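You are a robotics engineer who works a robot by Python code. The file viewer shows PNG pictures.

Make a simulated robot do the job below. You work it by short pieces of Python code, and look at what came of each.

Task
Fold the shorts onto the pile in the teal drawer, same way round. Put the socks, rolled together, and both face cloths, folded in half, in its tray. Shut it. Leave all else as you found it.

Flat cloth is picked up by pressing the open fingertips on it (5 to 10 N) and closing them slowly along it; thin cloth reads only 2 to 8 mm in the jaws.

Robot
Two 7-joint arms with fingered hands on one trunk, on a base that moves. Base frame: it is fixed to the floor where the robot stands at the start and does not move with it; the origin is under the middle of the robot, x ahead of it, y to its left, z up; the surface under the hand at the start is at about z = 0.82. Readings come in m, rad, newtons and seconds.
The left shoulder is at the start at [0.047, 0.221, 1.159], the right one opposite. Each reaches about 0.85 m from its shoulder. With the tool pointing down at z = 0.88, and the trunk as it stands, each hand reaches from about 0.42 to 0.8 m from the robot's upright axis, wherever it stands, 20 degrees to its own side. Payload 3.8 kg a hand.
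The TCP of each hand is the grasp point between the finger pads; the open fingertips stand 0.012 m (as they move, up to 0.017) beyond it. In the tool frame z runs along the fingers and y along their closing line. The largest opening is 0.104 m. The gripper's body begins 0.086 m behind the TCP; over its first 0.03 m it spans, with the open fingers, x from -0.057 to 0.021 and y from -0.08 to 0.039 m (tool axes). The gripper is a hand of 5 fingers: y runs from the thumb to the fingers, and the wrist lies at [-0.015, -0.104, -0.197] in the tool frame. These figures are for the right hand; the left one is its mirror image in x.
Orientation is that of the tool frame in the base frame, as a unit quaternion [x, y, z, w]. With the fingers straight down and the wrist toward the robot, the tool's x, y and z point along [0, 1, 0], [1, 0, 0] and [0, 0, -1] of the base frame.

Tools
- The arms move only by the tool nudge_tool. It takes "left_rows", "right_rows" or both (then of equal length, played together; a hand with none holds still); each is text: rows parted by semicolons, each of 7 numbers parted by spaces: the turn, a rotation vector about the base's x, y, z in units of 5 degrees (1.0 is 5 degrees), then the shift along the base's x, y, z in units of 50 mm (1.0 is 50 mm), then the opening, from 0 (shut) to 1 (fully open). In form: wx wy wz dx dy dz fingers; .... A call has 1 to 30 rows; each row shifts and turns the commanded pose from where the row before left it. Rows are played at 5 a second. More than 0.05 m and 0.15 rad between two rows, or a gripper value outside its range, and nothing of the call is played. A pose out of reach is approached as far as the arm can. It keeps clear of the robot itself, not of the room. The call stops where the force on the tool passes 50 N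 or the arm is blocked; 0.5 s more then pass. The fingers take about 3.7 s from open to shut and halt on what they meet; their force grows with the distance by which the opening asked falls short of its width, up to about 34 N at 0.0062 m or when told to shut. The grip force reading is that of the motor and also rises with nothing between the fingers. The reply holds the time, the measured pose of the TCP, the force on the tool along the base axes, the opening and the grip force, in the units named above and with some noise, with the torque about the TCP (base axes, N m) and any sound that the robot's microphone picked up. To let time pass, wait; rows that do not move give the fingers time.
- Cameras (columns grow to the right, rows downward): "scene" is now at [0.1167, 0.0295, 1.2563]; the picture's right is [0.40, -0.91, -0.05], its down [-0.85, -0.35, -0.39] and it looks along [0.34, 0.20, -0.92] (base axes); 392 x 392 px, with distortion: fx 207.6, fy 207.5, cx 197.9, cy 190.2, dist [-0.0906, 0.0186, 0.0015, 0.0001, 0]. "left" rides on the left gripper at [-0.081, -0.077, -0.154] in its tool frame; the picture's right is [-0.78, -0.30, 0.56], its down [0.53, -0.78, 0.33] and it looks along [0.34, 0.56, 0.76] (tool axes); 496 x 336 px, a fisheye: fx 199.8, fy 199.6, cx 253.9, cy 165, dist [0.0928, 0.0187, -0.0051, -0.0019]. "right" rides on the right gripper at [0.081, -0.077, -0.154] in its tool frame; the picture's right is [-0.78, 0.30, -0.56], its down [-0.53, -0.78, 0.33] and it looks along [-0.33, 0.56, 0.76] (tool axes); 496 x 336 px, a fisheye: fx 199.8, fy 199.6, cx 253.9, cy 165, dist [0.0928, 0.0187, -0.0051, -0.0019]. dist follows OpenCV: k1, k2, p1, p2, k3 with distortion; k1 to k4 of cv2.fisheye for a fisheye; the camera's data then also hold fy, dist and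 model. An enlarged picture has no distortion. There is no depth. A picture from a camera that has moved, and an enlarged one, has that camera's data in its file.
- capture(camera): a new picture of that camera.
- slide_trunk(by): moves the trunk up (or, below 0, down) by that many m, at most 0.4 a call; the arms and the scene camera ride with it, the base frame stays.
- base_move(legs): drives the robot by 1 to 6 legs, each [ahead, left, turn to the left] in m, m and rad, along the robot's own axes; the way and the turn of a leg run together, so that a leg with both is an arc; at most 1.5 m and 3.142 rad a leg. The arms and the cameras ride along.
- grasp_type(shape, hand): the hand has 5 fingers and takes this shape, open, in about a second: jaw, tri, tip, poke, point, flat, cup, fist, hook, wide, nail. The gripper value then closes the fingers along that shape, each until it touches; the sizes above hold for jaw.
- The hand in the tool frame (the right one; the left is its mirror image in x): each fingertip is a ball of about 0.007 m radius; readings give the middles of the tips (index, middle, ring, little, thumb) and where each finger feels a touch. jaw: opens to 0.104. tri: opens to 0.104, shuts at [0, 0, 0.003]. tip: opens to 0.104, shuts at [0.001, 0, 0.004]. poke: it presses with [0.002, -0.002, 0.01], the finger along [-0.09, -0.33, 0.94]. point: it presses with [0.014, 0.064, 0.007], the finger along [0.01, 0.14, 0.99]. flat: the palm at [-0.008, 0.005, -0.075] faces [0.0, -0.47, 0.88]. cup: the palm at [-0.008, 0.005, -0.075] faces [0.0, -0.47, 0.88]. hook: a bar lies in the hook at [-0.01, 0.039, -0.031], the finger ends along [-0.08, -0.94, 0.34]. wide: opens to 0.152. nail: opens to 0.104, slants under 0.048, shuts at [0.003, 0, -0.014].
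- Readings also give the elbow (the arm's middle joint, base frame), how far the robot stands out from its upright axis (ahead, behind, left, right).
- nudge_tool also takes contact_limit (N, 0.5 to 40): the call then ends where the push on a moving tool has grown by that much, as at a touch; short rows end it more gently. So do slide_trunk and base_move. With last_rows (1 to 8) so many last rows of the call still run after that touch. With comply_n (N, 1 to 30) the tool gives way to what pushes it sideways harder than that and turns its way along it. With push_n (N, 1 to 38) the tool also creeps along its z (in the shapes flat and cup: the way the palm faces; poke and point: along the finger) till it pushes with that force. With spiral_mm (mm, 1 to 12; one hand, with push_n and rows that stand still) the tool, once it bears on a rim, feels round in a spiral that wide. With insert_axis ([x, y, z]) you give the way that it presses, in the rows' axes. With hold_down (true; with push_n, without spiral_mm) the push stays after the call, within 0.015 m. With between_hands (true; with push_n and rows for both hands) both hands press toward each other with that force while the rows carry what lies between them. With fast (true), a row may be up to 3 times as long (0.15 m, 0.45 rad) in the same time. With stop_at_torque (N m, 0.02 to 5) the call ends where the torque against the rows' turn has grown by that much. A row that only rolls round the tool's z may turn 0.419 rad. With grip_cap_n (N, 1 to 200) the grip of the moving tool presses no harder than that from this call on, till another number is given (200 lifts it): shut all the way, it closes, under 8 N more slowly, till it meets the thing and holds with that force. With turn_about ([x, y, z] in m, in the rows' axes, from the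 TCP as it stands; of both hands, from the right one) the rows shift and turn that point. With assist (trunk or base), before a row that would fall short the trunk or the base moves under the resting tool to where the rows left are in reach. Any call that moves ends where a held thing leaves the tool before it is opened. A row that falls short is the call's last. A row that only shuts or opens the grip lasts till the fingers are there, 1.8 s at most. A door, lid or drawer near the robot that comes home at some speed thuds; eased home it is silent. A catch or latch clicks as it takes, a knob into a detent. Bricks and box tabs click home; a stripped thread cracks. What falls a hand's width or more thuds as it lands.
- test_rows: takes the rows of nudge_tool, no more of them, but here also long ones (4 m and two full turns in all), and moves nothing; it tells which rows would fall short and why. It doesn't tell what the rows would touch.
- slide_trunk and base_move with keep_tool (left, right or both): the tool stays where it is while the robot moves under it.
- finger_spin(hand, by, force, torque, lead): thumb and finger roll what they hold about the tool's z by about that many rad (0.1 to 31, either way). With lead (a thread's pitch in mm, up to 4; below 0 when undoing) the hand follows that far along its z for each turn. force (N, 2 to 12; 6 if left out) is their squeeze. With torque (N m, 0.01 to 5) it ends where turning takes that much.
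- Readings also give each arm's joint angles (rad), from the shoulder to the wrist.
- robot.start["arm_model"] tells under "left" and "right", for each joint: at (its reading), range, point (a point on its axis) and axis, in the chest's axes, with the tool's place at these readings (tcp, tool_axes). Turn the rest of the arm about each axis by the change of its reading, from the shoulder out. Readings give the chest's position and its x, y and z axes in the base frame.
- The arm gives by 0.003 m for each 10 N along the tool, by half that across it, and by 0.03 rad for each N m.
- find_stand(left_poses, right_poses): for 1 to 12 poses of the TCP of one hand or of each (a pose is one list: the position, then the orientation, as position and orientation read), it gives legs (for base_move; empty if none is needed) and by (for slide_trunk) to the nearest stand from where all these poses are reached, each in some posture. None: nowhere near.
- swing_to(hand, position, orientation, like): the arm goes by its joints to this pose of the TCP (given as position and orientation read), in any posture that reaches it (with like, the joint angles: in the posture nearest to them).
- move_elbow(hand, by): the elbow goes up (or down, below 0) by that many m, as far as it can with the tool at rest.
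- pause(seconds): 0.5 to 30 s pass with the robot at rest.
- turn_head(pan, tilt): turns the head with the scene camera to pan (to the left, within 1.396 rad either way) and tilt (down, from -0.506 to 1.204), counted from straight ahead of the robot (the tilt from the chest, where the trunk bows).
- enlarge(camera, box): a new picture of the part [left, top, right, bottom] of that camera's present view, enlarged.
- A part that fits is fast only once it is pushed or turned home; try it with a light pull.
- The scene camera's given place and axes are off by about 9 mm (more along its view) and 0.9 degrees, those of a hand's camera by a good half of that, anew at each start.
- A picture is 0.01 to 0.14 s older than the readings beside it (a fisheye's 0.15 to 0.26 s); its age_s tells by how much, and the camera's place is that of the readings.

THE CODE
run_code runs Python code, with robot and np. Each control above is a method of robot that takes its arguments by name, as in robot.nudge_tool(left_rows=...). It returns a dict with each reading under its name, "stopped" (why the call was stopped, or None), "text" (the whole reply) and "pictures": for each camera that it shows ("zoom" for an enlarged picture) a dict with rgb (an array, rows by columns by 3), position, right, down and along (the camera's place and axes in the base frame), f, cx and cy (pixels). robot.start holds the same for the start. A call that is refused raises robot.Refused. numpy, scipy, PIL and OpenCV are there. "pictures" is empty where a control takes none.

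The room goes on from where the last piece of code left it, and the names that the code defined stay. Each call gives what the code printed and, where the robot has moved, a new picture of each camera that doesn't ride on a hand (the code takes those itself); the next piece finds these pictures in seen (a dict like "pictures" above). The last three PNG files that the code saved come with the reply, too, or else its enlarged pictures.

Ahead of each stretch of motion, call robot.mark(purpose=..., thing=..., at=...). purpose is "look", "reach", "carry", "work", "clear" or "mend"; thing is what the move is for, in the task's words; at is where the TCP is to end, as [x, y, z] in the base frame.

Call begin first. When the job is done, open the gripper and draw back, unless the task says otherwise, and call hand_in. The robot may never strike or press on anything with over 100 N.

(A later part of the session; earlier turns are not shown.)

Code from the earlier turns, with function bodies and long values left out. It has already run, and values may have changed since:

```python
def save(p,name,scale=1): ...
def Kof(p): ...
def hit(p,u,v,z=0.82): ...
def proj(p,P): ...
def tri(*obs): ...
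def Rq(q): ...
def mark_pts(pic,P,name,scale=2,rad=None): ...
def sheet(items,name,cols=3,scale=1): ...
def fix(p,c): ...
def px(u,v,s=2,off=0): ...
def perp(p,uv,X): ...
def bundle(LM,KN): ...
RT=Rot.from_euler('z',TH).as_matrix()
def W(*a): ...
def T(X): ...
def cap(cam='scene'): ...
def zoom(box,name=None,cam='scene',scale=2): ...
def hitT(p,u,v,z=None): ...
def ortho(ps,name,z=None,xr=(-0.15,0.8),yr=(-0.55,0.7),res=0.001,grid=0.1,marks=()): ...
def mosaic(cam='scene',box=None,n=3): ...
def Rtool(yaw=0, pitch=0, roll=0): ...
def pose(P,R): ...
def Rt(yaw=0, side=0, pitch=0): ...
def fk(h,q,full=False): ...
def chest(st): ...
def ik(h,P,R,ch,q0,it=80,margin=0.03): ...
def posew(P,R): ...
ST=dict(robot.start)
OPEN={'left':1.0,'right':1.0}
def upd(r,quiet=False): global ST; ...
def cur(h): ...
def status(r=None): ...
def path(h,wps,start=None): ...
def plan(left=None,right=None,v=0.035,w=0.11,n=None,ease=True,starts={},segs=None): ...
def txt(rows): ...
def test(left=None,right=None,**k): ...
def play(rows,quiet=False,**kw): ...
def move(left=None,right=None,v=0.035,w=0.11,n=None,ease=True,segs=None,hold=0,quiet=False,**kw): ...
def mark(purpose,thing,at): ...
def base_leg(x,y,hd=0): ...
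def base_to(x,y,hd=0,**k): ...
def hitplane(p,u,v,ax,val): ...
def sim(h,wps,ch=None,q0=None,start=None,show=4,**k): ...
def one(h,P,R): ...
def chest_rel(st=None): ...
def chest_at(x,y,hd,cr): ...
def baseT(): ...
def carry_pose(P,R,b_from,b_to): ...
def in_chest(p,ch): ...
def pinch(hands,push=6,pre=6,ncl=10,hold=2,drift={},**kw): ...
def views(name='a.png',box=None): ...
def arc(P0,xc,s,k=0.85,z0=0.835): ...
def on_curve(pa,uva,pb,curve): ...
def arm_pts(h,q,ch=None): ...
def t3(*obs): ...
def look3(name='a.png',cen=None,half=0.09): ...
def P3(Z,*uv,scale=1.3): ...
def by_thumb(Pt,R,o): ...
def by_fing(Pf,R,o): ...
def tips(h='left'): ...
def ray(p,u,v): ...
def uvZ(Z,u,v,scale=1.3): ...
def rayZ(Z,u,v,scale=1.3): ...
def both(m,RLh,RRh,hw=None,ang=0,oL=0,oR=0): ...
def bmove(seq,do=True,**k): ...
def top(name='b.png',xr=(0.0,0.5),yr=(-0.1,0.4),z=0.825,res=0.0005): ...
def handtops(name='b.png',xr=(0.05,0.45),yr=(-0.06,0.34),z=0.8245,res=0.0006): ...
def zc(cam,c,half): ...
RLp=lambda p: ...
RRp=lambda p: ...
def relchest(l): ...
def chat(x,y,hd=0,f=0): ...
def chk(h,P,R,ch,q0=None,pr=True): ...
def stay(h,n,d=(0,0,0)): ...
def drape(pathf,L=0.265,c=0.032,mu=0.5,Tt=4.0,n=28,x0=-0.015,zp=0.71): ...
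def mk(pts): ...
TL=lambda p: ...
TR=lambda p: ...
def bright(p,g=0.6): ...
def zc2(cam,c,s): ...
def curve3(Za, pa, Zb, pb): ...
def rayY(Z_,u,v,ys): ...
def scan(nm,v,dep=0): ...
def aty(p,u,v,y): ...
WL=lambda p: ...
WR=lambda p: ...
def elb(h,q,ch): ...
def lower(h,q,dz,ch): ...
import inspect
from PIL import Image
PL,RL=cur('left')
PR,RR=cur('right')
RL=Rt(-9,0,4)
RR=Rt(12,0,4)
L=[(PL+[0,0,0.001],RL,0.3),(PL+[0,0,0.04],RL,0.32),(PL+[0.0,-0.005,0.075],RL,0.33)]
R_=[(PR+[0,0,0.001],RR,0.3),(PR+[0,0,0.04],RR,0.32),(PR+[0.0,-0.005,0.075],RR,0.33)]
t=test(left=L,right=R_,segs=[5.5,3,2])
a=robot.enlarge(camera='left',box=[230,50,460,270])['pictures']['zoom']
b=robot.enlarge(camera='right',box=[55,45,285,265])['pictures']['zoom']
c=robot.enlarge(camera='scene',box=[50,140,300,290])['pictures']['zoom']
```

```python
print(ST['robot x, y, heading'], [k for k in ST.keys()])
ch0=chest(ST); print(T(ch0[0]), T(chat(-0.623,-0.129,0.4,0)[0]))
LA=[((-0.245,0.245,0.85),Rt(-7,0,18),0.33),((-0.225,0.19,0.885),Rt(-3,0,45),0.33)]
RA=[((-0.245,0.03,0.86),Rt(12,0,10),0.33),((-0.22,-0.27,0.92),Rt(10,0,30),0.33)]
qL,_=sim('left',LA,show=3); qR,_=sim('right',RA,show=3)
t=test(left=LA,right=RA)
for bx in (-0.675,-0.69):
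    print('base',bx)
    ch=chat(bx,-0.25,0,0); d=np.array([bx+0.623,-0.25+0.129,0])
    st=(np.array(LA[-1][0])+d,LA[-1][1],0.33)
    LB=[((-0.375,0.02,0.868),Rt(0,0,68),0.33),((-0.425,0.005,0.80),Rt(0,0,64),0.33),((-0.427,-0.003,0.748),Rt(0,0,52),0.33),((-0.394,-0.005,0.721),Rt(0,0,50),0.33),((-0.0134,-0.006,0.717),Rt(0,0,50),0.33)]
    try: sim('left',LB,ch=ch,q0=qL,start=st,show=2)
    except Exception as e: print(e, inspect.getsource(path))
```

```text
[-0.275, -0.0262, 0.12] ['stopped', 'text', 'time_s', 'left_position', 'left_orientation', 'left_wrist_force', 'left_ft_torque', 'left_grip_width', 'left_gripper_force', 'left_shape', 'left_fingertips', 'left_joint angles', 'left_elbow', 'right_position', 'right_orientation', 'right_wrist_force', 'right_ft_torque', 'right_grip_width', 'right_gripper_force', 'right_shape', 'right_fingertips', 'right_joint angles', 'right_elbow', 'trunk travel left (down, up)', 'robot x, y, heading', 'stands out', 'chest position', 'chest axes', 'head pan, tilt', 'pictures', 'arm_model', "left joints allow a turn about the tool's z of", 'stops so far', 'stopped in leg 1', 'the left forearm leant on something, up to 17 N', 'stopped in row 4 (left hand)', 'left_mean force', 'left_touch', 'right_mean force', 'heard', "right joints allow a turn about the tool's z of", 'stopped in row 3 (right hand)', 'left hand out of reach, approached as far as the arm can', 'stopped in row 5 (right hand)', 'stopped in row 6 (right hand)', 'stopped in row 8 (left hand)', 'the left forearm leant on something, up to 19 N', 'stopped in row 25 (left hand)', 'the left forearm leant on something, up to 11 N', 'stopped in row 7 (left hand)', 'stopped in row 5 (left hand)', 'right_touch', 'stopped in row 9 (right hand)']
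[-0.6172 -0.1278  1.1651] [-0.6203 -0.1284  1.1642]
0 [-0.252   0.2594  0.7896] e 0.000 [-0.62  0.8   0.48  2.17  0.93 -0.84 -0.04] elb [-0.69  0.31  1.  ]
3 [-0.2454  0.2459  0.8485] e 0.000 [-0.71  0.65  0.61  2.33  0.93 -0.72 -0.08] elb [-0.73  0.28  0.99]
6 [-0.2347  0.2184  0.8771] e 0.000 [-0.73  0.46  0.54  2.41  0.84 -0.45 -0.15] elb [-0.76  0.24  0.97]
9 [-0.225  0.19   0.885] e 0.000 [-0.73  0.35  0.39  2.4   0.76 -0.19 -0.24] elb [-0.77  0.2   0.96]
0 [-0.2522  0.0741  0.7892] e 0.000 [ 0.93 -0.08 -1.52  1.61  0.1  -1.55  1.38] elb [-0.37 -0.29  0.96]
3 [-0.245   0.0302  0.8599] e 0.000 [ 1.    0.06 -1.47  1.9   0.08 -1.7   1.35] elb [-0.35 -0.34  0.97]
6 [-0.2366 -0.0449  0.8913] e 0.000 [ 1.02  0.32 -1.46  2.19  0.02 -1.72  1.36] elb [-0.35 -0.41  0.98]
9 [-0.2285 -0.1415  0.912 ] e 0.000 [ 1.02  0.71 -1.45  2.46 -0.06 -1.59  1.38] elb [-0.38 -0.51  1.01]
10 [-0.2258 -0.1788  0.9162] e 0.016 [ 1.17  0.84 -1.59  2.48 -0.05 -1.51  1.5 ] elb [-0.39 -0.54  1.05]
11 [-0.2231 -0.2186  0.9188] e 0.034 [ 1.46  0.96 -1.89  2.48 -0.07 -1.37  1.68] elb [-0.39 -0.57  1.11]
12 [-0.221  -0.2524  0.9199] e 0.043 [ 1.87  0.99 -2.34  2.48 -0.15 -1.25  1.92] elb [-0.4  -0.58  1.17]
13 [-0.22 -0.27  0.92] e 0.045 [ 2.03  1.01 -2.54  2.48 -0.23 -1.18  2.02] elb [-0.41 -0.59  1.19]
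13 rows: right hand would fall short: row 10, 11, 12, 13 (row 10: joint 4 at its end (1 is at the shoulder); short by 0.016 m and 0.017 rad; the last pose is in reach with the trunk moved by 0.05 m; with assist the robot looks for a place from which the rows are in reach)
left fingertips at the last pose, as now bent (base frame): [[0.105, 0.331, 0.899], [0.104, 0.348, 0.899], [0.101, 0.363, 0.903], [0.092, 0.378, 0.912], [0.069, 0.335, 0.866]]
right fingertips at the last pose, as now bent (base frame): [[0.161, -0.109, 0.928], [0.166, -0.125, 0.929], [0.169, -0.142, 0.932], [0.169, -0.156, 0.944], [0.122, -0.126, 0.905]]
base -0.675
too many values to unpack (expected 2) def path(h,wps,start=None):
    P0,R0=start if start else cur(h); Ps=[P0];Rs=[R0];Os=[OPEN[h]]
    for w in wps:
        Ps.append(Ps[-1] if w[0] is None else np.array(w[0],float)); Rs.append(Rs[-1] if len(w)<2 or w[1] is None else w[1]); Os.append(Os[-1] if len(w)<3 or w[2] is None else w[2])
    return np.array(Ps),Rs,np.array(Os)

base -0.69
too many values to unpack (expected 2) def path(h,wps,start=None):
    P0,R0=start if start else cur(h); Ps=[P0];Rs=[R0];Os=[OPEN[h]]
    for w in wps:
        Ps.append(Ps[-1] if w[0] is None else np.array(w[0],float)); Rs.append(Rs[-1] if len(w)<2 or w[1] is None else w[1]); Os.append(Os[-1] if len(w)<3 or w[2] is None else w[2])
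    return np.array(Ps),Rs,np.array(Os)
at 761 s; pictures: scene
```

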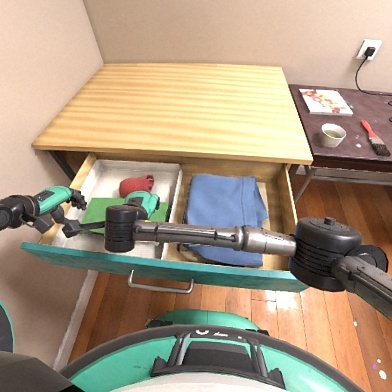

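```python
LA=[((-0.24,0.25,0.845),Rt(-8,0,12),0.33),((-0.185,0.21,0.88),Rt(-5,0,32),0.33)]
RA=[((-0.235,0.04,0.855),Rt(12,0,10),0.33),((-0.10,-0.20,0.91),Rt(12,0,25),0.33)]
qL,_=sim('left',LA,show=3); qR,_=sim('right',RA,show=3)
t=test(left=LA,right=RA)
for bx in (-0.675,-0.69):
    print('base',bx)
    ch=chat(bx,-0.25,0,0); d=np.array([bx+0.623,-0.25+0.129,0])
    st=(np.array(LA[-1][0])+d,LA[-1][1])
    LB=[((-0.375,0.02,0.868),Rt(0,0,68),0.33),((-0.425,0.005,0.80),Rt(0,0,64),0.33),((-0.427,-0.003,0.748),Rt(0,0,52),0.33),((-0.394,-0.005,0.721),Rt(0,0,50),0.33),((-0.0134,-0.006,0.717),Rt(0,0,50),0.33)]
    sim('left',LB,ch=ch,q0=qL,start=st,show=2)
print([j['range'] for j in robot.start['arm_model']['left']['joints']] if 'joints' in robot.start['arm_model']['left'] else robot.start['arm_model']['left'].keys())
```

```text
0 [-0.252   0.2594  0.7896] e 0.000 [-0.62  0.8   0.48  2.17  0.93 -0.84 -0.04] elb [-0.69  0.31  1.  ]
3 [-0.2346  0.2459  0.8533] e 0.000 [-0.65  0.71  0.6   2.31  0.92 -0.79 -0.02] elb [-0.71  0.3   0.99]
6 [-0.1928  0.2156  0.8795] e 0.000 [-0.53  0.57  0.45  2.33  0.71 -0.6   0.02] elb [-0.71  0.26  0.96]
7 [-0.185  0.21   0.88 ] e 0.000 [-0.5   0.55  0.42  2.32  0.67 -0.57  0.02] elb [-0.7   0.25  0.95]
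0 [-0.2522  0.0741  0.7892] e 0.000 [ 0.93 -0.08 -1.52  1.61  0.1  -1.55  1.38] elb [-0.37 -0.29  0.96]
3 [-0.2329  0.0359  0.8576] e 0.000 [ 1.01  0.05 -1.46  1.85  0.08 -1.66  1.34] elb [-0.35 -0.33  0.98]
6 [-0.1964 -0.0314  0.8878] e 0.000 [ 1.05  0.29 -1.41  2.05  0.08 -1.61  1.31] elb [-0.34 -0.4   0.99]
9 [-0.146  -0.1202  0.9058] e 0.000 [ 1.06  0.62 -1.33  2.18  0.1  -1.4   1.27] elb [-0.37 -0.49  1.01]
12 [-0.1  -0.2   0.91] e 0.000 [ 1.05  0.88 -1.28  2.18  0.12 -1.13  1.25] elb [-0.4  -0.55  1.04]
12 rows: every row is in reach
left fingertips at the last pose, as now bent (base frame): [[0.145, 0.354, 0.889], [0.144, 0.371, 0.889], [0.143, 0.387, 0.893], [0.137, 0.402, 0.904], [0.102, 0.359, 0.865]]
right fingertips at the last pose, as now bent (base frame): [[0.273, -0.024, 0.916], [0.278, -0.04, 0.916], [0.282, -0.057, 0.92], [0.284, -0.071, 0.932], [0.232, -0.044, 0.897]]
base -0.675
0 [-0.237  0.089  0.88 ] e 0.000 [-0.5   0.55  0.42  2.32  0.67 -0.57  0.02] elb [-0.75  0.13  0.95]
2 [-0.2747  0.0669  0.8793] e 0.000 [-0.7   0.4   0.39  2.41  0.62 -0.28 -0.07] elb [-0.81  0.09  0.96]
4 [-0.3221  0.0422  0.8759] e 0.000 [-0.93  0.34  0.27  2.4   0.58  0.21 -0.17] elb [-0.86  0.07  1.  ]
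6 [-0.3666  0.0231  0.8696] e 0.000 [-1.02  0.33  0.12  2.28  0.47  0.67 -0.19] elb [-0.87  0.07  1.02]
8 [-0.4141  0.0096  0.8289] e 0.000 [-1.08  0.32  0.04  2.15  0.4   0.86 -0.19] elb [-0.88  0.06  1.03]
10 [-0.4266 -0.0002  0.7696] e 0.000 [-1.03  0.3  -0.02  2.05  0.4   0.79 -0.21] elb [-0.88  0.06  1.02]
12 [-0.3966 -0.005   0.7213] e 0.000 [-0.89  0.27 -0.04  1.97  0.43  0.61 -0.24] elb [-0.86  0.05  0.99]
14 [-0.3374 -0.0054  0.7194] e 0.000 [-0.72  0.25 -0.04  1.93  0.45  0.47 -0.26] elb [-0.83  0.04  0.95]
16 [-0.275  -0.0057  0.7183] e 0.000 [-0.53  0.22 -0.04  1.86  0.46  0.35 -0.28] elb [-0.79  0.03  0.92]
18 [-0.2087 -0.0058  0.7176] e 0.000 [-0.32  0.2  -0.05  1.73  0.47  0.26 -0.29] elb [-0.73  0.03  0.89]
20 [-0.1378 -0.0059  0.7172] e 0.000 [-0.09  0.18 -0.07  1.55  0.47  0.2  -0.29] elb [-0.67  0.02  0.87]
22 [-0.0618 -0.006   0.717 ] e 0.000 [ 0.18  0.18 -0.11  1.29  0.47  0.21 -0.27] elb [-0.59  0.02  0.87]
24 [-0.0134 -0.006   0.717 ] e 0.000 [ 0.37  0.18 -0.18  1.06  0.47  0.25 -0.23] elb [-0.54  0.02  0.89]
base -0.69
0 [-0.252  0.089  0.88 ] e 0.000 [-0.5   0.55  0.42  2.32  0.67 -0.57  0.02] elb [-0.77  0.13  0.95]
2 [-0.284   0.0669  0.8793] e 0.000 [-0.67  0.4   0.39  2.4   0.61 -0.3  -0.07] elb [-0.82  0.09  0.96]
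4 [-0.3259  0.0422  0.8759] e 0.000 [-0.88  0.33  0.27  2.39  0.56  0.17 -0.16] elb [-0.87  0.07  0.99]
6 [-0.367   0.0231  0.8696] e 0.000 [-0.97  0.32  0.12  2.27  0.47  0.62 -0.18] elb [-0.88  0.07  1.01]
8 [-0.4139  0.0096  0.8289] e 0.000 [-1.03  0.31  0.04  2.15  0.4   0.82 -0.18] elb [-0.89  0.06  1.02]
10 [-0.4266 -0.0002  0.7696] e 0.000 [-0.99  0.29 -0.01  2.05  0.4   0.74 -0.21] elb [-0.89  0.05  1.01]
12 [-0.3966 -0.005   0.7213] e 0.000 [-0.85  0.26 -0.03  1.96  0.43  0.57 -0.24] elb [-0.87  0.04  0.98]
14 [-0.3374 -0.0054  0.7194] e 0.000 [-0.68  0.24 -0.03  1.92  0.44  0.43 -0.26] elb [-0.83  0.04  0.94]
16 [-0.275  -0.0057  0.7183] e 0.000 [-0.48  0.21 -0.04  1.83  0.45  0.32 -0.27] elb [-0.79  0.03  0.91]
18 [-0.2087 -0.0058  0.7176] e 0.000 [-0.27  0.19 -0.05  1.7   0.46  0.24 -0.28] elb [-0.73  0.03  0.88]
20 [-0.1378 -0.0059  0.7172] e 0.000 [-0.04  0.18 -0.07  1.51  0.46  0.2  -0.28] elb [-0.67  0.02  0.87]
22 [-0.0618 -0.006   0.717 ] e 0.000 [ 0.23  0.18 -0.13  1.22  0.46  0.21 -0.25] elb [-0.59  0.02  0.88]
24 [-0.0134 -0.006   0.717 ] e 0.000 [ 0.43  0.18 -0.2   0.97  0.46  0.27 -0.21] elb [-0.53  0.02  0.89]
dict_keys(['at', 'range', 'point', 'axis', 'slides', 'tcp', 'tool_axes'])
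at 761 s; pictures: scene
```

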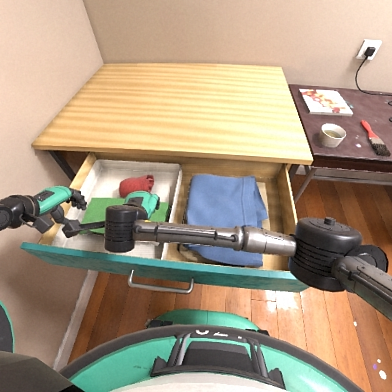

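```python
LA=[((-0.242,0.252,0.84),Rt(-8,0,8),0.33),((-0.215,0.24,0.875),Rt(-7,0,14),0.33)]
RA=[((-0.235,0.04,0.855),Rt(12,0,10),0.33),((-0.10,-0.20,0.91),Rt(12,0,25),0.33)]
qL,_=sim('left',LA,show=2)
t=test(left=LA,right=RA)
if 'every row' in t['text']:
    mark('clear','green face cloth',LA[-1][0])
    r=move(left=LA,right=RA)
    if not r['stopped']:
        mark('reach','teal drawer handle',(-0.394,-0.005,0.721))
        r=base_to(-0.685,-0.25,0)
        print(r['text'][-400:] if r and r['stopped'] else '')
```

```text
0 [-0.252   0.2594  0.7896] e 0.000 [-0.62  0.8   0.48  2.17  0.93 -0.84 -0.04] elb [-0.69  0.31  1.  ]
2 [-0.2455  0.2542  0.8292] e 0.000 [-0.64  0.79  0.57  2.25  0.94 -0.89 -0.  ] elb [-0.7   0.31  1.  ]
4 [-0.2229  0.2433  0.8677] e 0.000 [-0.58  0.78  0.58  2.31  0.91 -0.89  0.07] elb [-0.69  0.31  1.  ]
5 [-0.215  0.24   0.875] e 0.000 [-0.55  0.79  0.57  2.31  0.89 -0.88  0.09] elb [-0.68  0.31  0.99]
12 rows: every row is in reach
left fingertips at the last pose, as now bent (base frame): [[0.113, 0.38, 0.877], [0.113, 0.397, 0.877], [0.113, 0.413, 0.881], [0.111, 0.428, 0.893], [0.065, 0.387, 0.866]]
right fingertips at the last pose, as now bent (base frame): [[0.273, -0.024, 0.916], [0.278, -0.04, 0.916], [0.282, -0.057, 0.92], [0.284, -0.071, 0.932], [0.232, -0.044, 0.897]]
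t=763.7 stopped: None | base T [-0.623 -0.129] hd 0.4
   left [-0.2155  0.2396  0.8753] F [-0.2  0.3 -0.1] w 0.0342 g 0.1 q [-0.55  0.79  0.57  2.31  0.89 -0.89  0.09] elb [-0.68  0.31  0.99]
   right [-0.1008 -0.2002  0.9097] F [1.2 0.6 0.3] w 0.0328 g 0.1 q [ 1.09  0.88 -1.31  2.19  0.13 -1.14  1.27] elb [-0.4  -0.55  1.05]
   > left joints allow a turn about the tool's z of: [3.491, -2.094]
   > right joints allow a turn about the tool's z of: [1.571, -1.047]
   > stops so far: 3
t=765.6 stopped: None | base T [-0.689  -0.2472] hd -0.3
   left [-0.2751  0.1135  0.8756] F [-0.3  0.4  0. ] w 0.0342 g 0.0 q [-0.55  0.79  0.57  2.31  0.89 -0.89  0.09] elb [-0.74  0.19  0.99]
   right [-0.1654 -0.3275  0.91  ] F [ 1.4  0.1 -0.4] w 0.0328 g 0.1 q [ 1.09  0.88 -1.31  2.19  0.13 -1.14  1.27] elb [-0.47 -0.68  1.05]
   > stops so far: 3
at 766 s; pictures: scene
```

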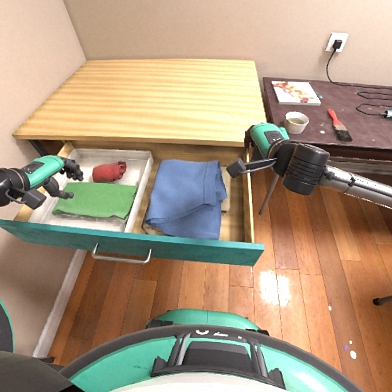

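```python
a=robot.enlarge(camera='scene',box=[30,135,150,255])['pictures']['zoom']
b=robot.enlarge(camera='scene',box=[130,135,250,255])['pictures']['zoom']
c=robot.enlarge(camera='scene',box=[82,215,162,295])['pictures']['zoom']
from PIL import ImageDraw
I=Image.fromarray(c['rgb'].astype(np.uint8)); D=ImageDraw.Draw(I)
for P in [(-0.403,-0.07,0.728),(-0.403,0,0.728),(-0.403,0.07,0.728),(-0.363,0,0.79),(-0.363,0.1,0.79),(-0.363,-0.1,0.79)]:
    u,v=proj(c,W(np.array(P))); D.ellipse([u-2,v-2,u+2,v+2],fill=(255,0,0))
sheet([a,b,I],'a.png',3,1.3)
p=robot.capture(camera='left')['pictures']['left']; im=Image.fromarray(np.asarray(p['rgb']).astype(np.uint8)); im=im.resize((im.width*2,im.height*2),Image.BICUBIC); D=ImageDraw.Draw(im)
for P in [(-0.403,-0.07,0.728),(-0.403,0,0.728),(-0.403,0.07,0.728),(-0.363,0,0.79),(-0.363,0.1,0.79),(-0.363,-0.1,0.79)]:
    u,v=proj(p,W(np.array(P)))*2; D.ellipse([u-2,v-2,u+2,v+2],fill=(255,0,0))
im.save('left.png')
```

```text
at 766 s; pictures: a.png, left.png
```

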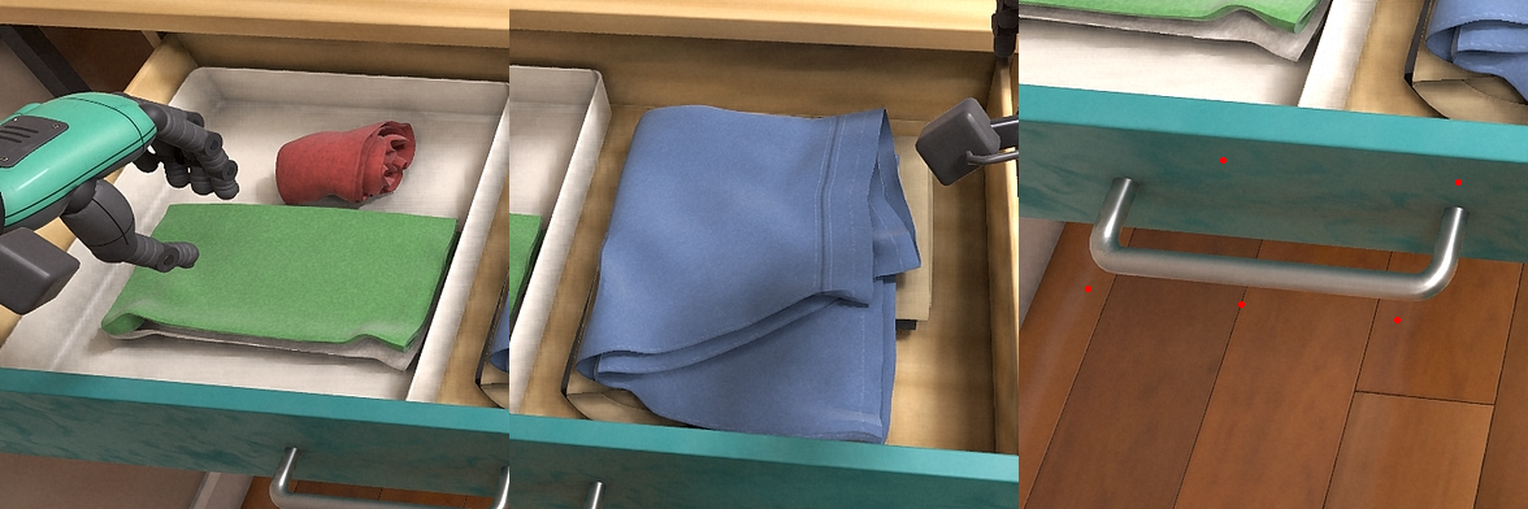

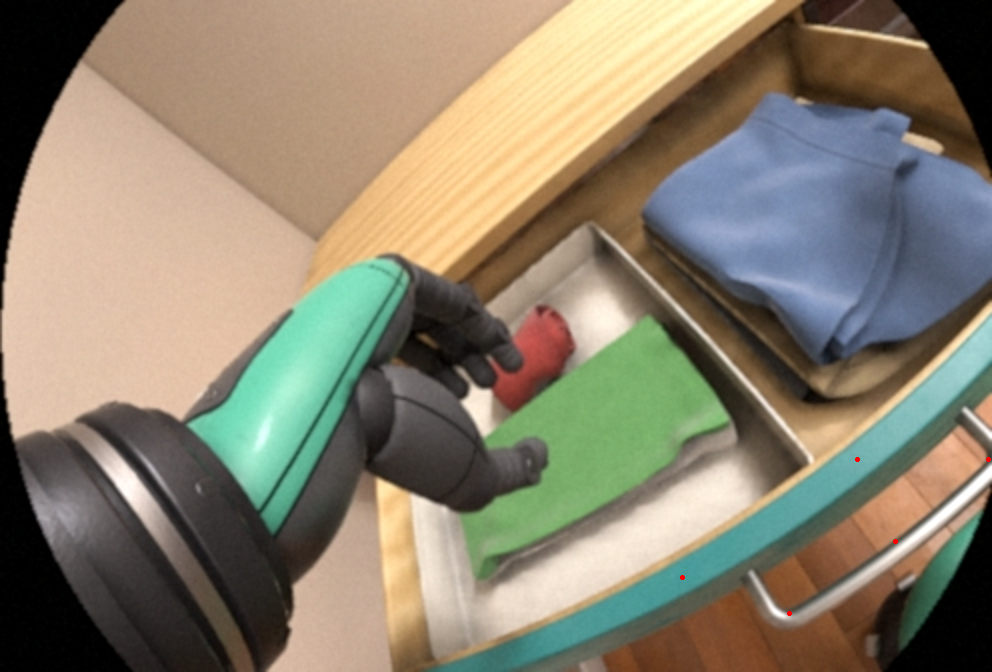

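```python
Z=[zc2('scene',(-0.39,0,0.735),40), zc2('left',(-0.39,0.0,0.735),75), zc2('right',(-0.39,0,0.735),75)]
ims=[]
for z in Z:
    I=Image.fromarray(z['rgb'].astype(np.uint8)); D=ImageDraw.Draw(I)
    for P in [(-0.403,-0.07,0.728),(-0.403,0,0.728),(-0.403,0.07,0.728),(-0.363,0,0.79),(-0.363,0.1,0.79),(-0.363,-0.1,0.79)]:
        u,v=proj(z,W(np.array(P))); D.ellipse([u-2,v-2,u+2,v+2],fill=(255,0,0))
    ims.append(I)
print(sheet(ims,'a.png',3,1))
```

```text
(496, 496)
at 766 s; pictures: a.png
```

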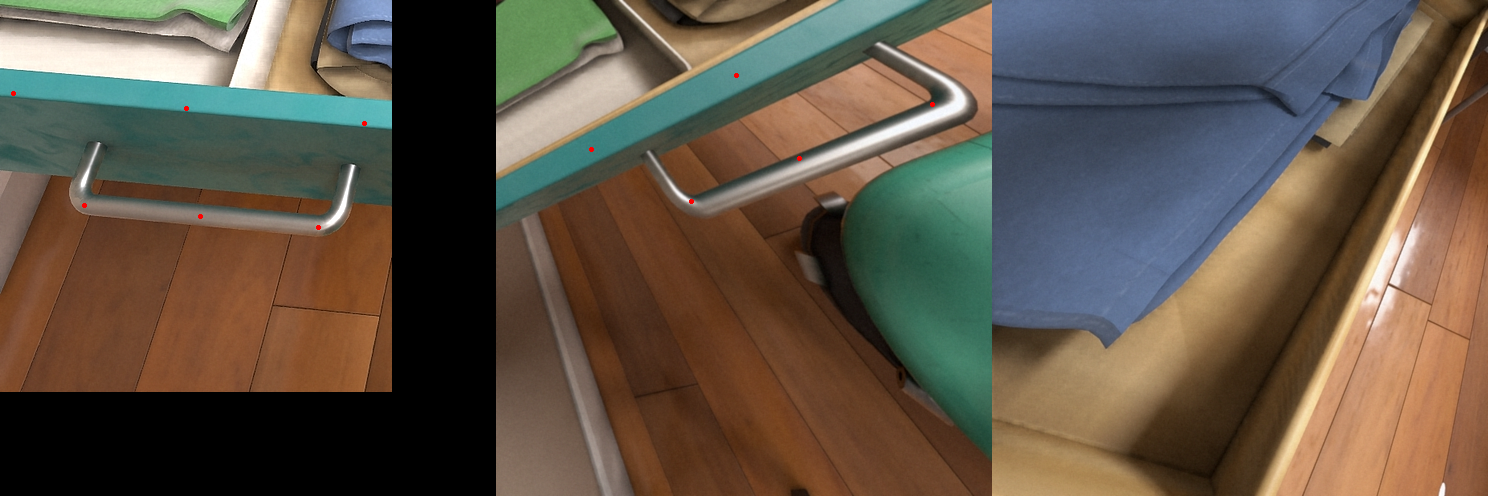

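```python
LB=[((-0.375,0.025,0.872),Rt(0,0,62),0.33),((-0.428,0.005,0.805),Rt(0,0,63),0.33),((-0.425,-0.005,0.747),Rt(0,0,50),0.33)]
q_,w_=sim('left',LB,show=2)
t=test(left=LB)
if 'every row' in t['text'] and w_<0.002:
    mark('reach','teal drawer handle',(-0.394,-0.005,0.721))
    r=move(left=LB)
    Z=[zc2('scene',(-0.40,0,0.735),40), zc2('left',(-0.41,0.0,0.735),70)]
    ims=[]
    for z in Z:
        I=Image.fromarray(z['rgb'].astype(np.uint8)); D=ImageDraw.Draw(I)
        for P in [(-0.403,-0.07,0.728),(-0.403,0,0.728),(-0.403,0.07,0.728)]:
            u,v=proj(z,W(np.array(P))); D.ellipse([u-2,v-2,u+2,v+2],fill=(255,0,0))
        ims.append(I)
    sheet(ims,'a.png',2,1.3)
    print(tips('left'))
```

```text
0 [-0.2751  0.1135  0.8756] e 0.000 [-0.55  0.79  0.57  2.31  0.89 -0.89  0.09] elb [-0.74  0.19  0.99]
2 [-0.287   0.0939  0.8755] e 0.000 [-0.64  0.61  0.55  2.41  0.76 -0.71  0.05] elb [-0.78  0.15  0.98]
4 [-0.3089  0.07    0.875 ] e 0.000 [-0.8   0.4   0.48  2.48  0.66 -0.38 -0.07] elb [-0.84  0.1   0.98]
6 [-0.3362  0.0486  0.8741] e 0.000 [-0.97  0.33  0.35  2.46  0.63  0.05 -0.18] elb [-0.87  0.07  1.01]
8 [-0.367   0.0294  0.8725] e 0.000 [-1.06  0.33  0.19  2.37  0.55  0.49 -0.21] elb [-0.88  0.07  1.03]
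10 [-0.4123  0.0123  0.8397] e 0.000 [-1.11  0.32  0.07  2.23  0.46  0.76 -0.21] elb [-0.89  0.07  1.04]
12 [-0.4278  0.      0.7801] e 0.000 [-1.04  0.31 -0.01  2.09  0.43  0.77 -0.23] elb [-0.89  0.06  1.02]
14 [-0.425 -0.005  0.747] e 0.000 [-1.01  0.28 -0.02  2.07  0.46  0.62 -0.26] elb [-0.88  0.05  1.02]
14 rows: every row is in reach
left fingertips at the last pose, as now bent (base frame): [[-0.073, 0.116, 0.762], [-0.075, 0.133, 0.762], [-0.079, 0.149, 0.766], [-0.089, 0.163, 0.774], [-0.106, 0.118, 0.725]]
t=768.8 stopped: None | base T [-0.6889 -0.2471] hd -0.3
   left [-0.4245 -0.0044  0.7463] F [-0.3  0.  -1. ] w 0.0342 g 0.2 q [-1.01  0.26 -0.01  2.07  0.42  0.62 -0.23] elb [-0.88  0.05  1.01]
   right [-0.1649 -0.3263  0.9097] F [1.2 0.7 0.3] w 0.0328 g 0.0 q [ 1.09  0.88 -1.31  2.19  0.13 -1.14  1.27] elb [-0.47 -0.68  1.05]
   > left joints allow a turn about the tool's z of: [1.222, -0.873]
   > stops so far: 3
index [-0.406  -0.0105  0.7624] middle [-0.4055  0.0061  0.7623] thumb [-0.439  -0.0043  0.7245]
None
at 769 s; pictures: scene, a.png
```

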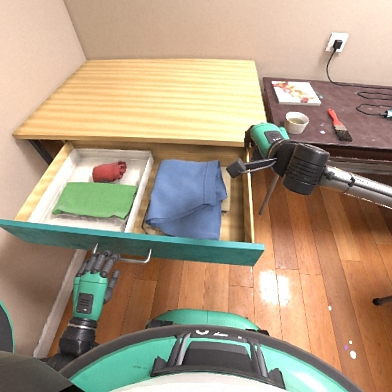

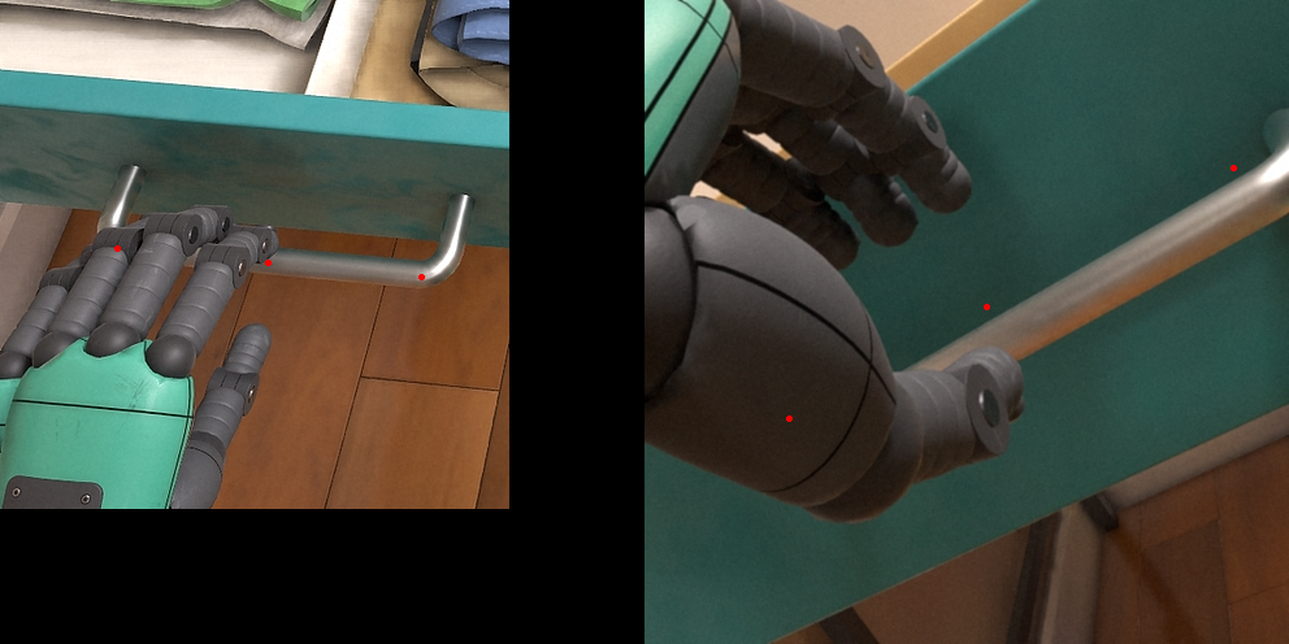

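```python
def dline(z,P,a,b):
    uv=proj(z,W(np.array(P))); a=np.array(a,float); b=np.array(b,float); d=(b-a)/np.linalg.norm(b-a); return d[0]*(uv[1]-a[1])-d[1]*(uv[0]-a[0])
from scipy.optimize import least_squares
s=1.3
A=[(np.array([300,267.5])/s,np.array([410,275.5])/s),(np.array([1020/s-496,329/s]),np.array([1230/s-496,213/s]))]
f=lambda p:[dline(Z[0],(p[0],-0.03,p[1]),*A[0]),dline(Z[1],(p[0],-0.02,p[1]),*A[1])]
print(least_squares(f,[-0.403,0.728]).x)
```

```text
[-0.4005  0.7183]
at 769 s; pictures: none, as the robot has not moved
```

```python
G=np.array([-0.392,-0.005,0.7155])
r=move(left=[(G,Rt(0,0,50),0.3)],v=0.012,contact_limit=10)
if not r['stopped']:
    r=move(left=[(G,Rt(0,0,50),0.0)],segs=[4],ease=False,hold=2)
    print(ST.get('left_touch'))
    Z=[zc2('scene',(-0.40,0,0.735),40), zc2('left',(-0.40,0.0,0.725),70)]
    sheet(Z,'a.png',2,1.3)
```

```text
t=771.0 stopped: None | base T [-0.689  -0.2471] hd -0.3
   left [-0.3926 -0.0045  0.7163] F [-1.9  0.5  0. ] w 0.0325 g 0.0 q [-0.85  0.26 -0.04  1.94  0.42  0.59 -0.23] elb [-0.86  0.04  0.98]
   right [-0.1653 -0.3263  0.91  ] F [1.2 0.6 0.4] w 0.0328 g 0.1 q [ 1.09  0.88 -1.31  2.19  0.13 -1.14  1.27] elb [-0.47 -0.68  1.05]
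   > left_touch: [-, [0.0107, 0.0411, 0.0002], -, -, -]
   > left joints allow a turn about the tool's z of: [3.142, -0.698]
   > stops so far: 3
t=772.7 stopped: None | base T [-0.6889 -0.2471] hd -0.3
   left [-0.3919 -0.0049  0.712 ] F [-3.1  0.3 -2.4] w 0.0076 g 34.0 q [-0.84  0.26 -0.04  1.93  0.42  0.58 -0.23] elb [-0.86  0.04  0.98]
   right [-0.1649 -0.3261  0.9099] F [1.2 0.7 0.2] w 0.0328 g 0.1 q [ 1.09  0.88 -1.31  2.19  0.13 -1.14  1.27] elb [-0.47 -0.68  1.05]
   > left_touch: [[-0.0129, 0.0089, -0.0151], -, -, [0.043, 0.0095, -0.0131], [-0.0017, 0.0011, -0.0084]]
   > left joints allow a turn about the tool's z of: [3.142, -0.698]
   > stops so far: 3
[[-0.0129, 0.0089, -0.0151], None, None, [0.043, 0.0095, -0.0131], [-0.0017, 0.0011, -0.0084]]
at 773 s; pictures: scene, a.png
```

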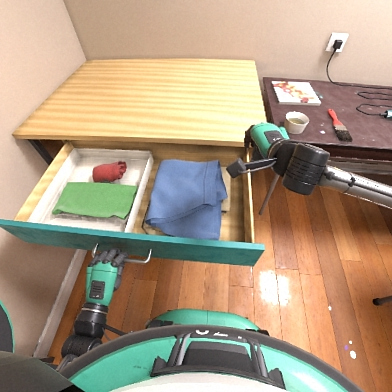

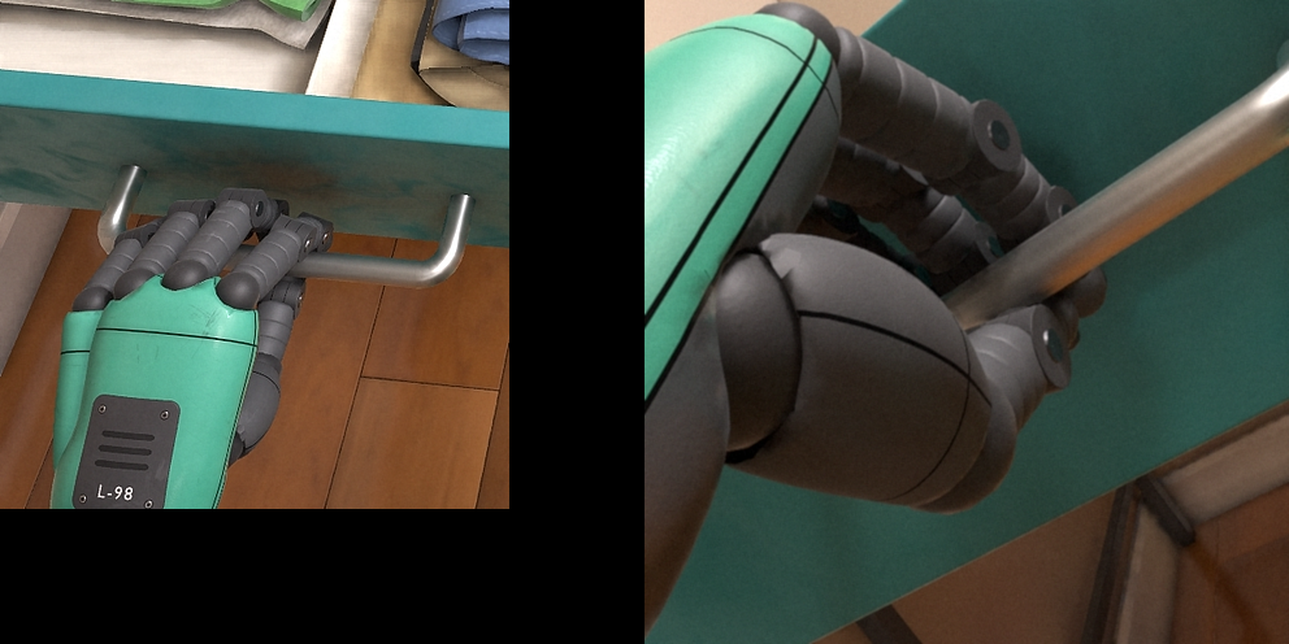

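```python
Z=[zc2('scene',(-0.12,-0.17,0.74),55), zc2('scene',(-0.12,-0.17,0.74),55), zc2('right',(-0.10,-0.17,0.74),130)]
print(sheet(Z,'a.png',3,1.3))
p=robot.capture(camera='right')['pictures']['right']; im=Image.fromarray(np.asarray(p['rgb']).astype(np.uint8)); im=im.resize((im.width*2,im.height*2),Image.BICUBIC); im.save('right.png')
```

```text
(496, 496)
at 773 s; pictures: a.png, right.png
```

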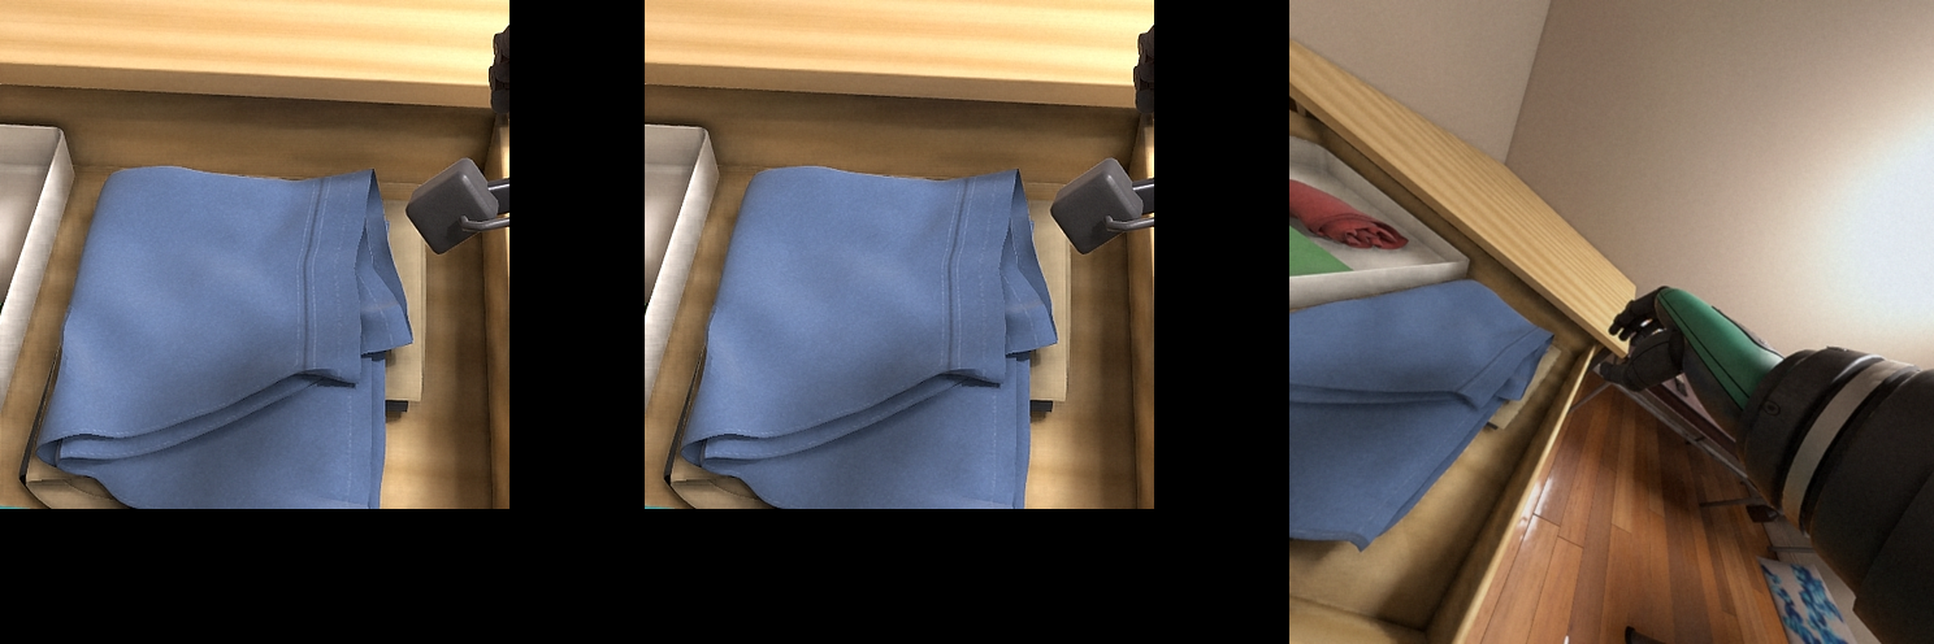

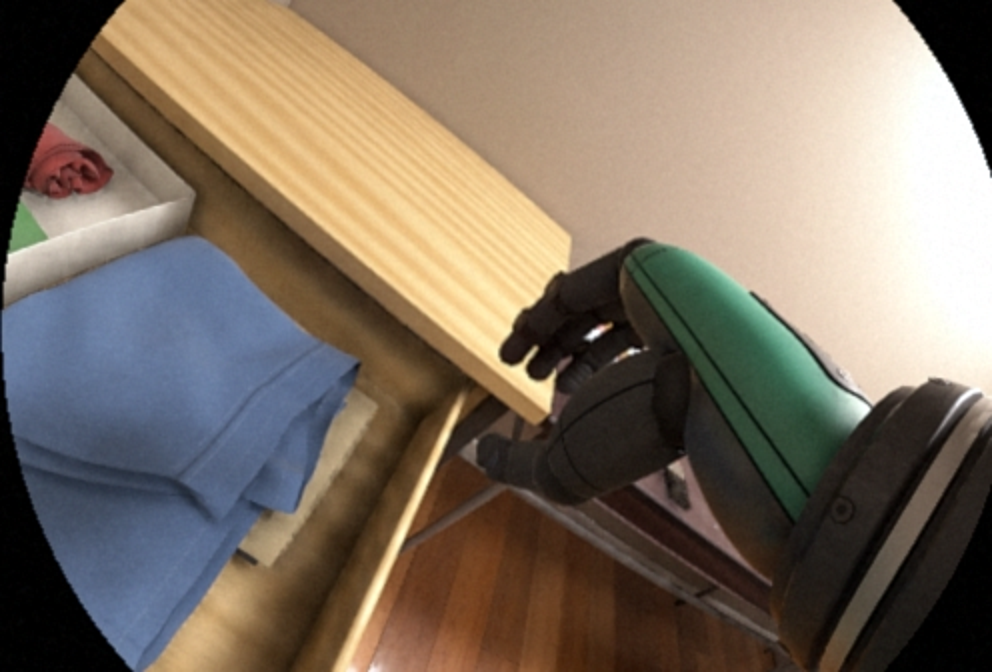

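```python
print(P3(Z,(373,170),(1553,334)))
print(P3(Z,(355,384),(1470,411)))
print(P3(Z,(125,169),(1470,280)))
print(P3(Z,(412,343),(1523,401)))
```

```text
(array([-0.064 , -0.2502,  0.7761]), [0.0036, 0.0036])
(array([-0.2341, -0.2458,  0.7626]), [0.0016, 0.0016])
(array([-0.0678, -0.0663,  0.7641]), [0.0051, 0.0051])
(array([-0.1848, -0.2857,  0.7396]), [0.0011, 0.0011])
at 773 s; pictures: none, as the robot has not moved
```

```python
P0,R0=cur('left')
mark('work','teal drawer',(-0.0134,-0.006,0.715))
steps=np.array([0.003,0.006,0.010,0.014,0.016,0.016,0.016,0.016,0.016,0.014,0.010,0.006,0.003])
rows=np.array([[0,0,0,*(np.array([s,0,0])@RT.T/0.05),0.0] for s in steps])
r=play({'left':rows},comply_n=8)
Z=[zc2('scene',(-0.04,-0.02,0.74),85), zc2('right',(-0.04,-0.17,0.74),130)]
sheet(Z,'a.png',2,1.6)
```

```text
t=775.7 stopped: None | base T [-0.6889 -0.2471] hd -0.3
   left [-0.2487 -0.0059  0.7103] F [-9.4 -1.3 -3.4] w 0.0017 g 34.1 q [-0.42  0.2  -0.04  1.77  0.44  0.3  -0.25] elb [-0.76  0.03  0.9 ]
   right [-0.1652 -0.3262  0.9099] F [1.4 0.3 0.4] w 0.0328 g 0.1 q [ 1.09  0.88 -1.31  2.19  0.13 -1.14  1.27] elb [-0.47 -0.68  1.05]
   > left_touch: [-, -, -, [0.0439, 0.0075, -0.0202], [0.0004, -0.0043, -0.022]]
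   > left joints allow a turn about the tool's z of: [1.571, -0.349]
   > stops so far: 3
at 776 s; pictures: scene, a.png
```

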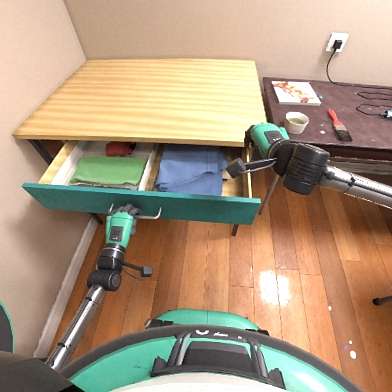

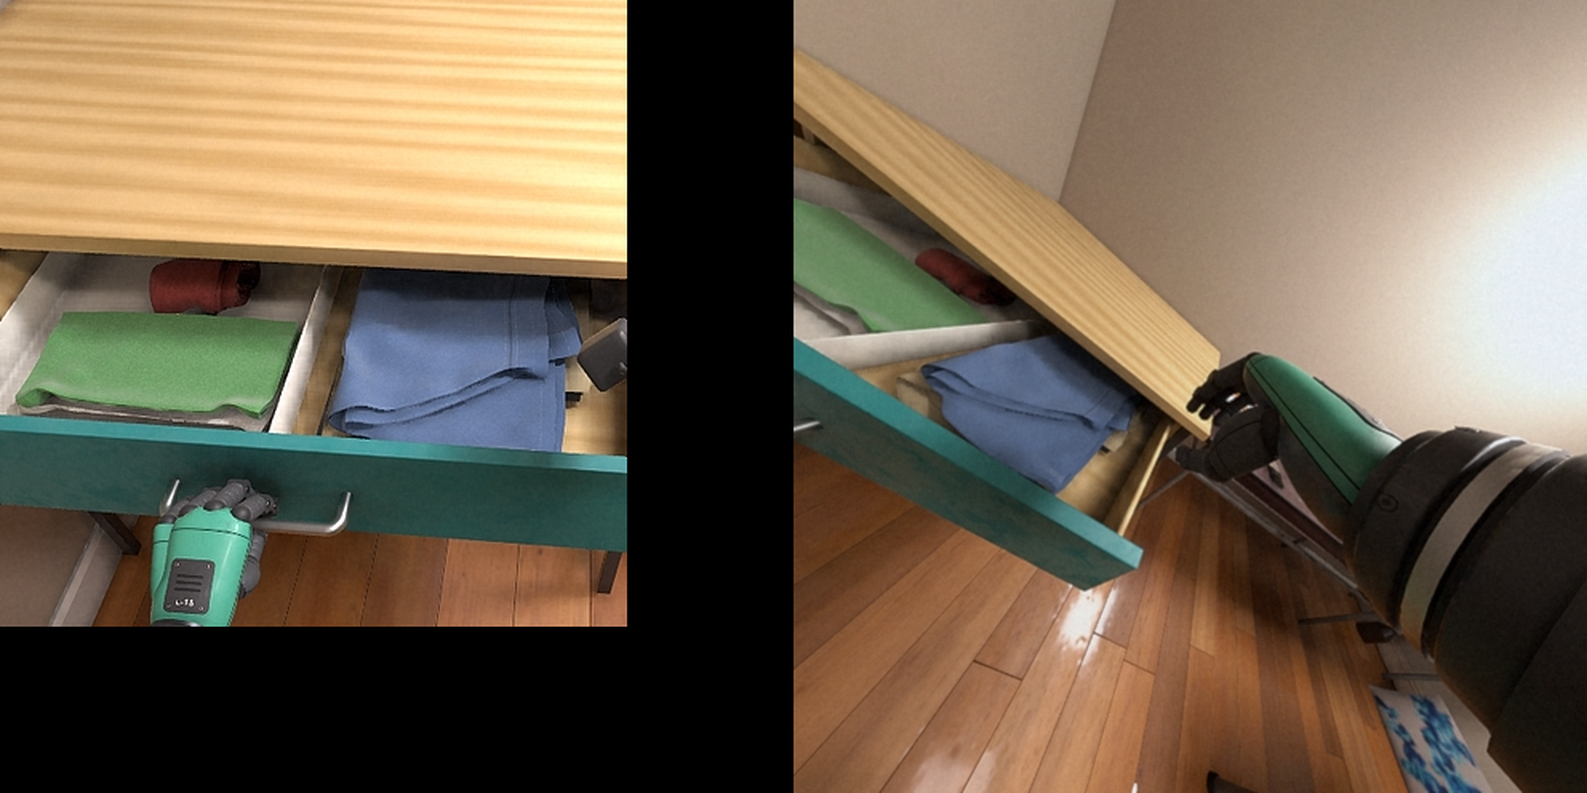

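```python
steps=np.array([0.003,0.007,0.011,0.015]+[0.0175]*8+[0.014,0.010,0.006,0.004,0.003]); print(steps.sum(), cur('left')[0][0]+steps.sum())
rows=np.array([[0,0,0,*(np.array([s,0,0])@RT.T/0.05),0.0] for s in steps])
r=play({'left':rows},comply_n=8)
print(r.get('heard'))
Z=[zc2('scene',(-0.04,-0.02,0.74),85), zc2('right',(-0.02,-0.25,0.76),100), zc2('left',(-0.02,-0.02,0.74),130)]
sheet(Z,'a.png',3,1.3)
```

```text
0.21300000000000002 -0.03566501450681997
t=780.1 stopped: None | base T [-0.6889 -0.2471] hd -0.3
   left [-0.0359 -0.0055  0.7091] F [-10.1  -0.5  -3.2] w 0.0017 g 33.9 q [ 0.31  0.18 -0.15  1.1   0.42  0.26 -0.19] elb [-0.56  0.02  0.88]
   right [-0.1649 -0.3261  0.9096] F [1.3 0.6 0.3] w 0.0328 g 0.0 q [ 1.09  0.88 -1.31  2.19  0.13 -1.14  1.27] elb [-0.47 -0.68  1.05]
   > left_touch: [-, [0.0099, 0.0221, -0.0004], -, -, [-0.0005, -0.0058, -0.0248]]
   > left joints allow a turn about the tool's z of: [5.236, -0.524]
   > stops so far: 3
None
at 780 s; pictures: scene, a.png
```

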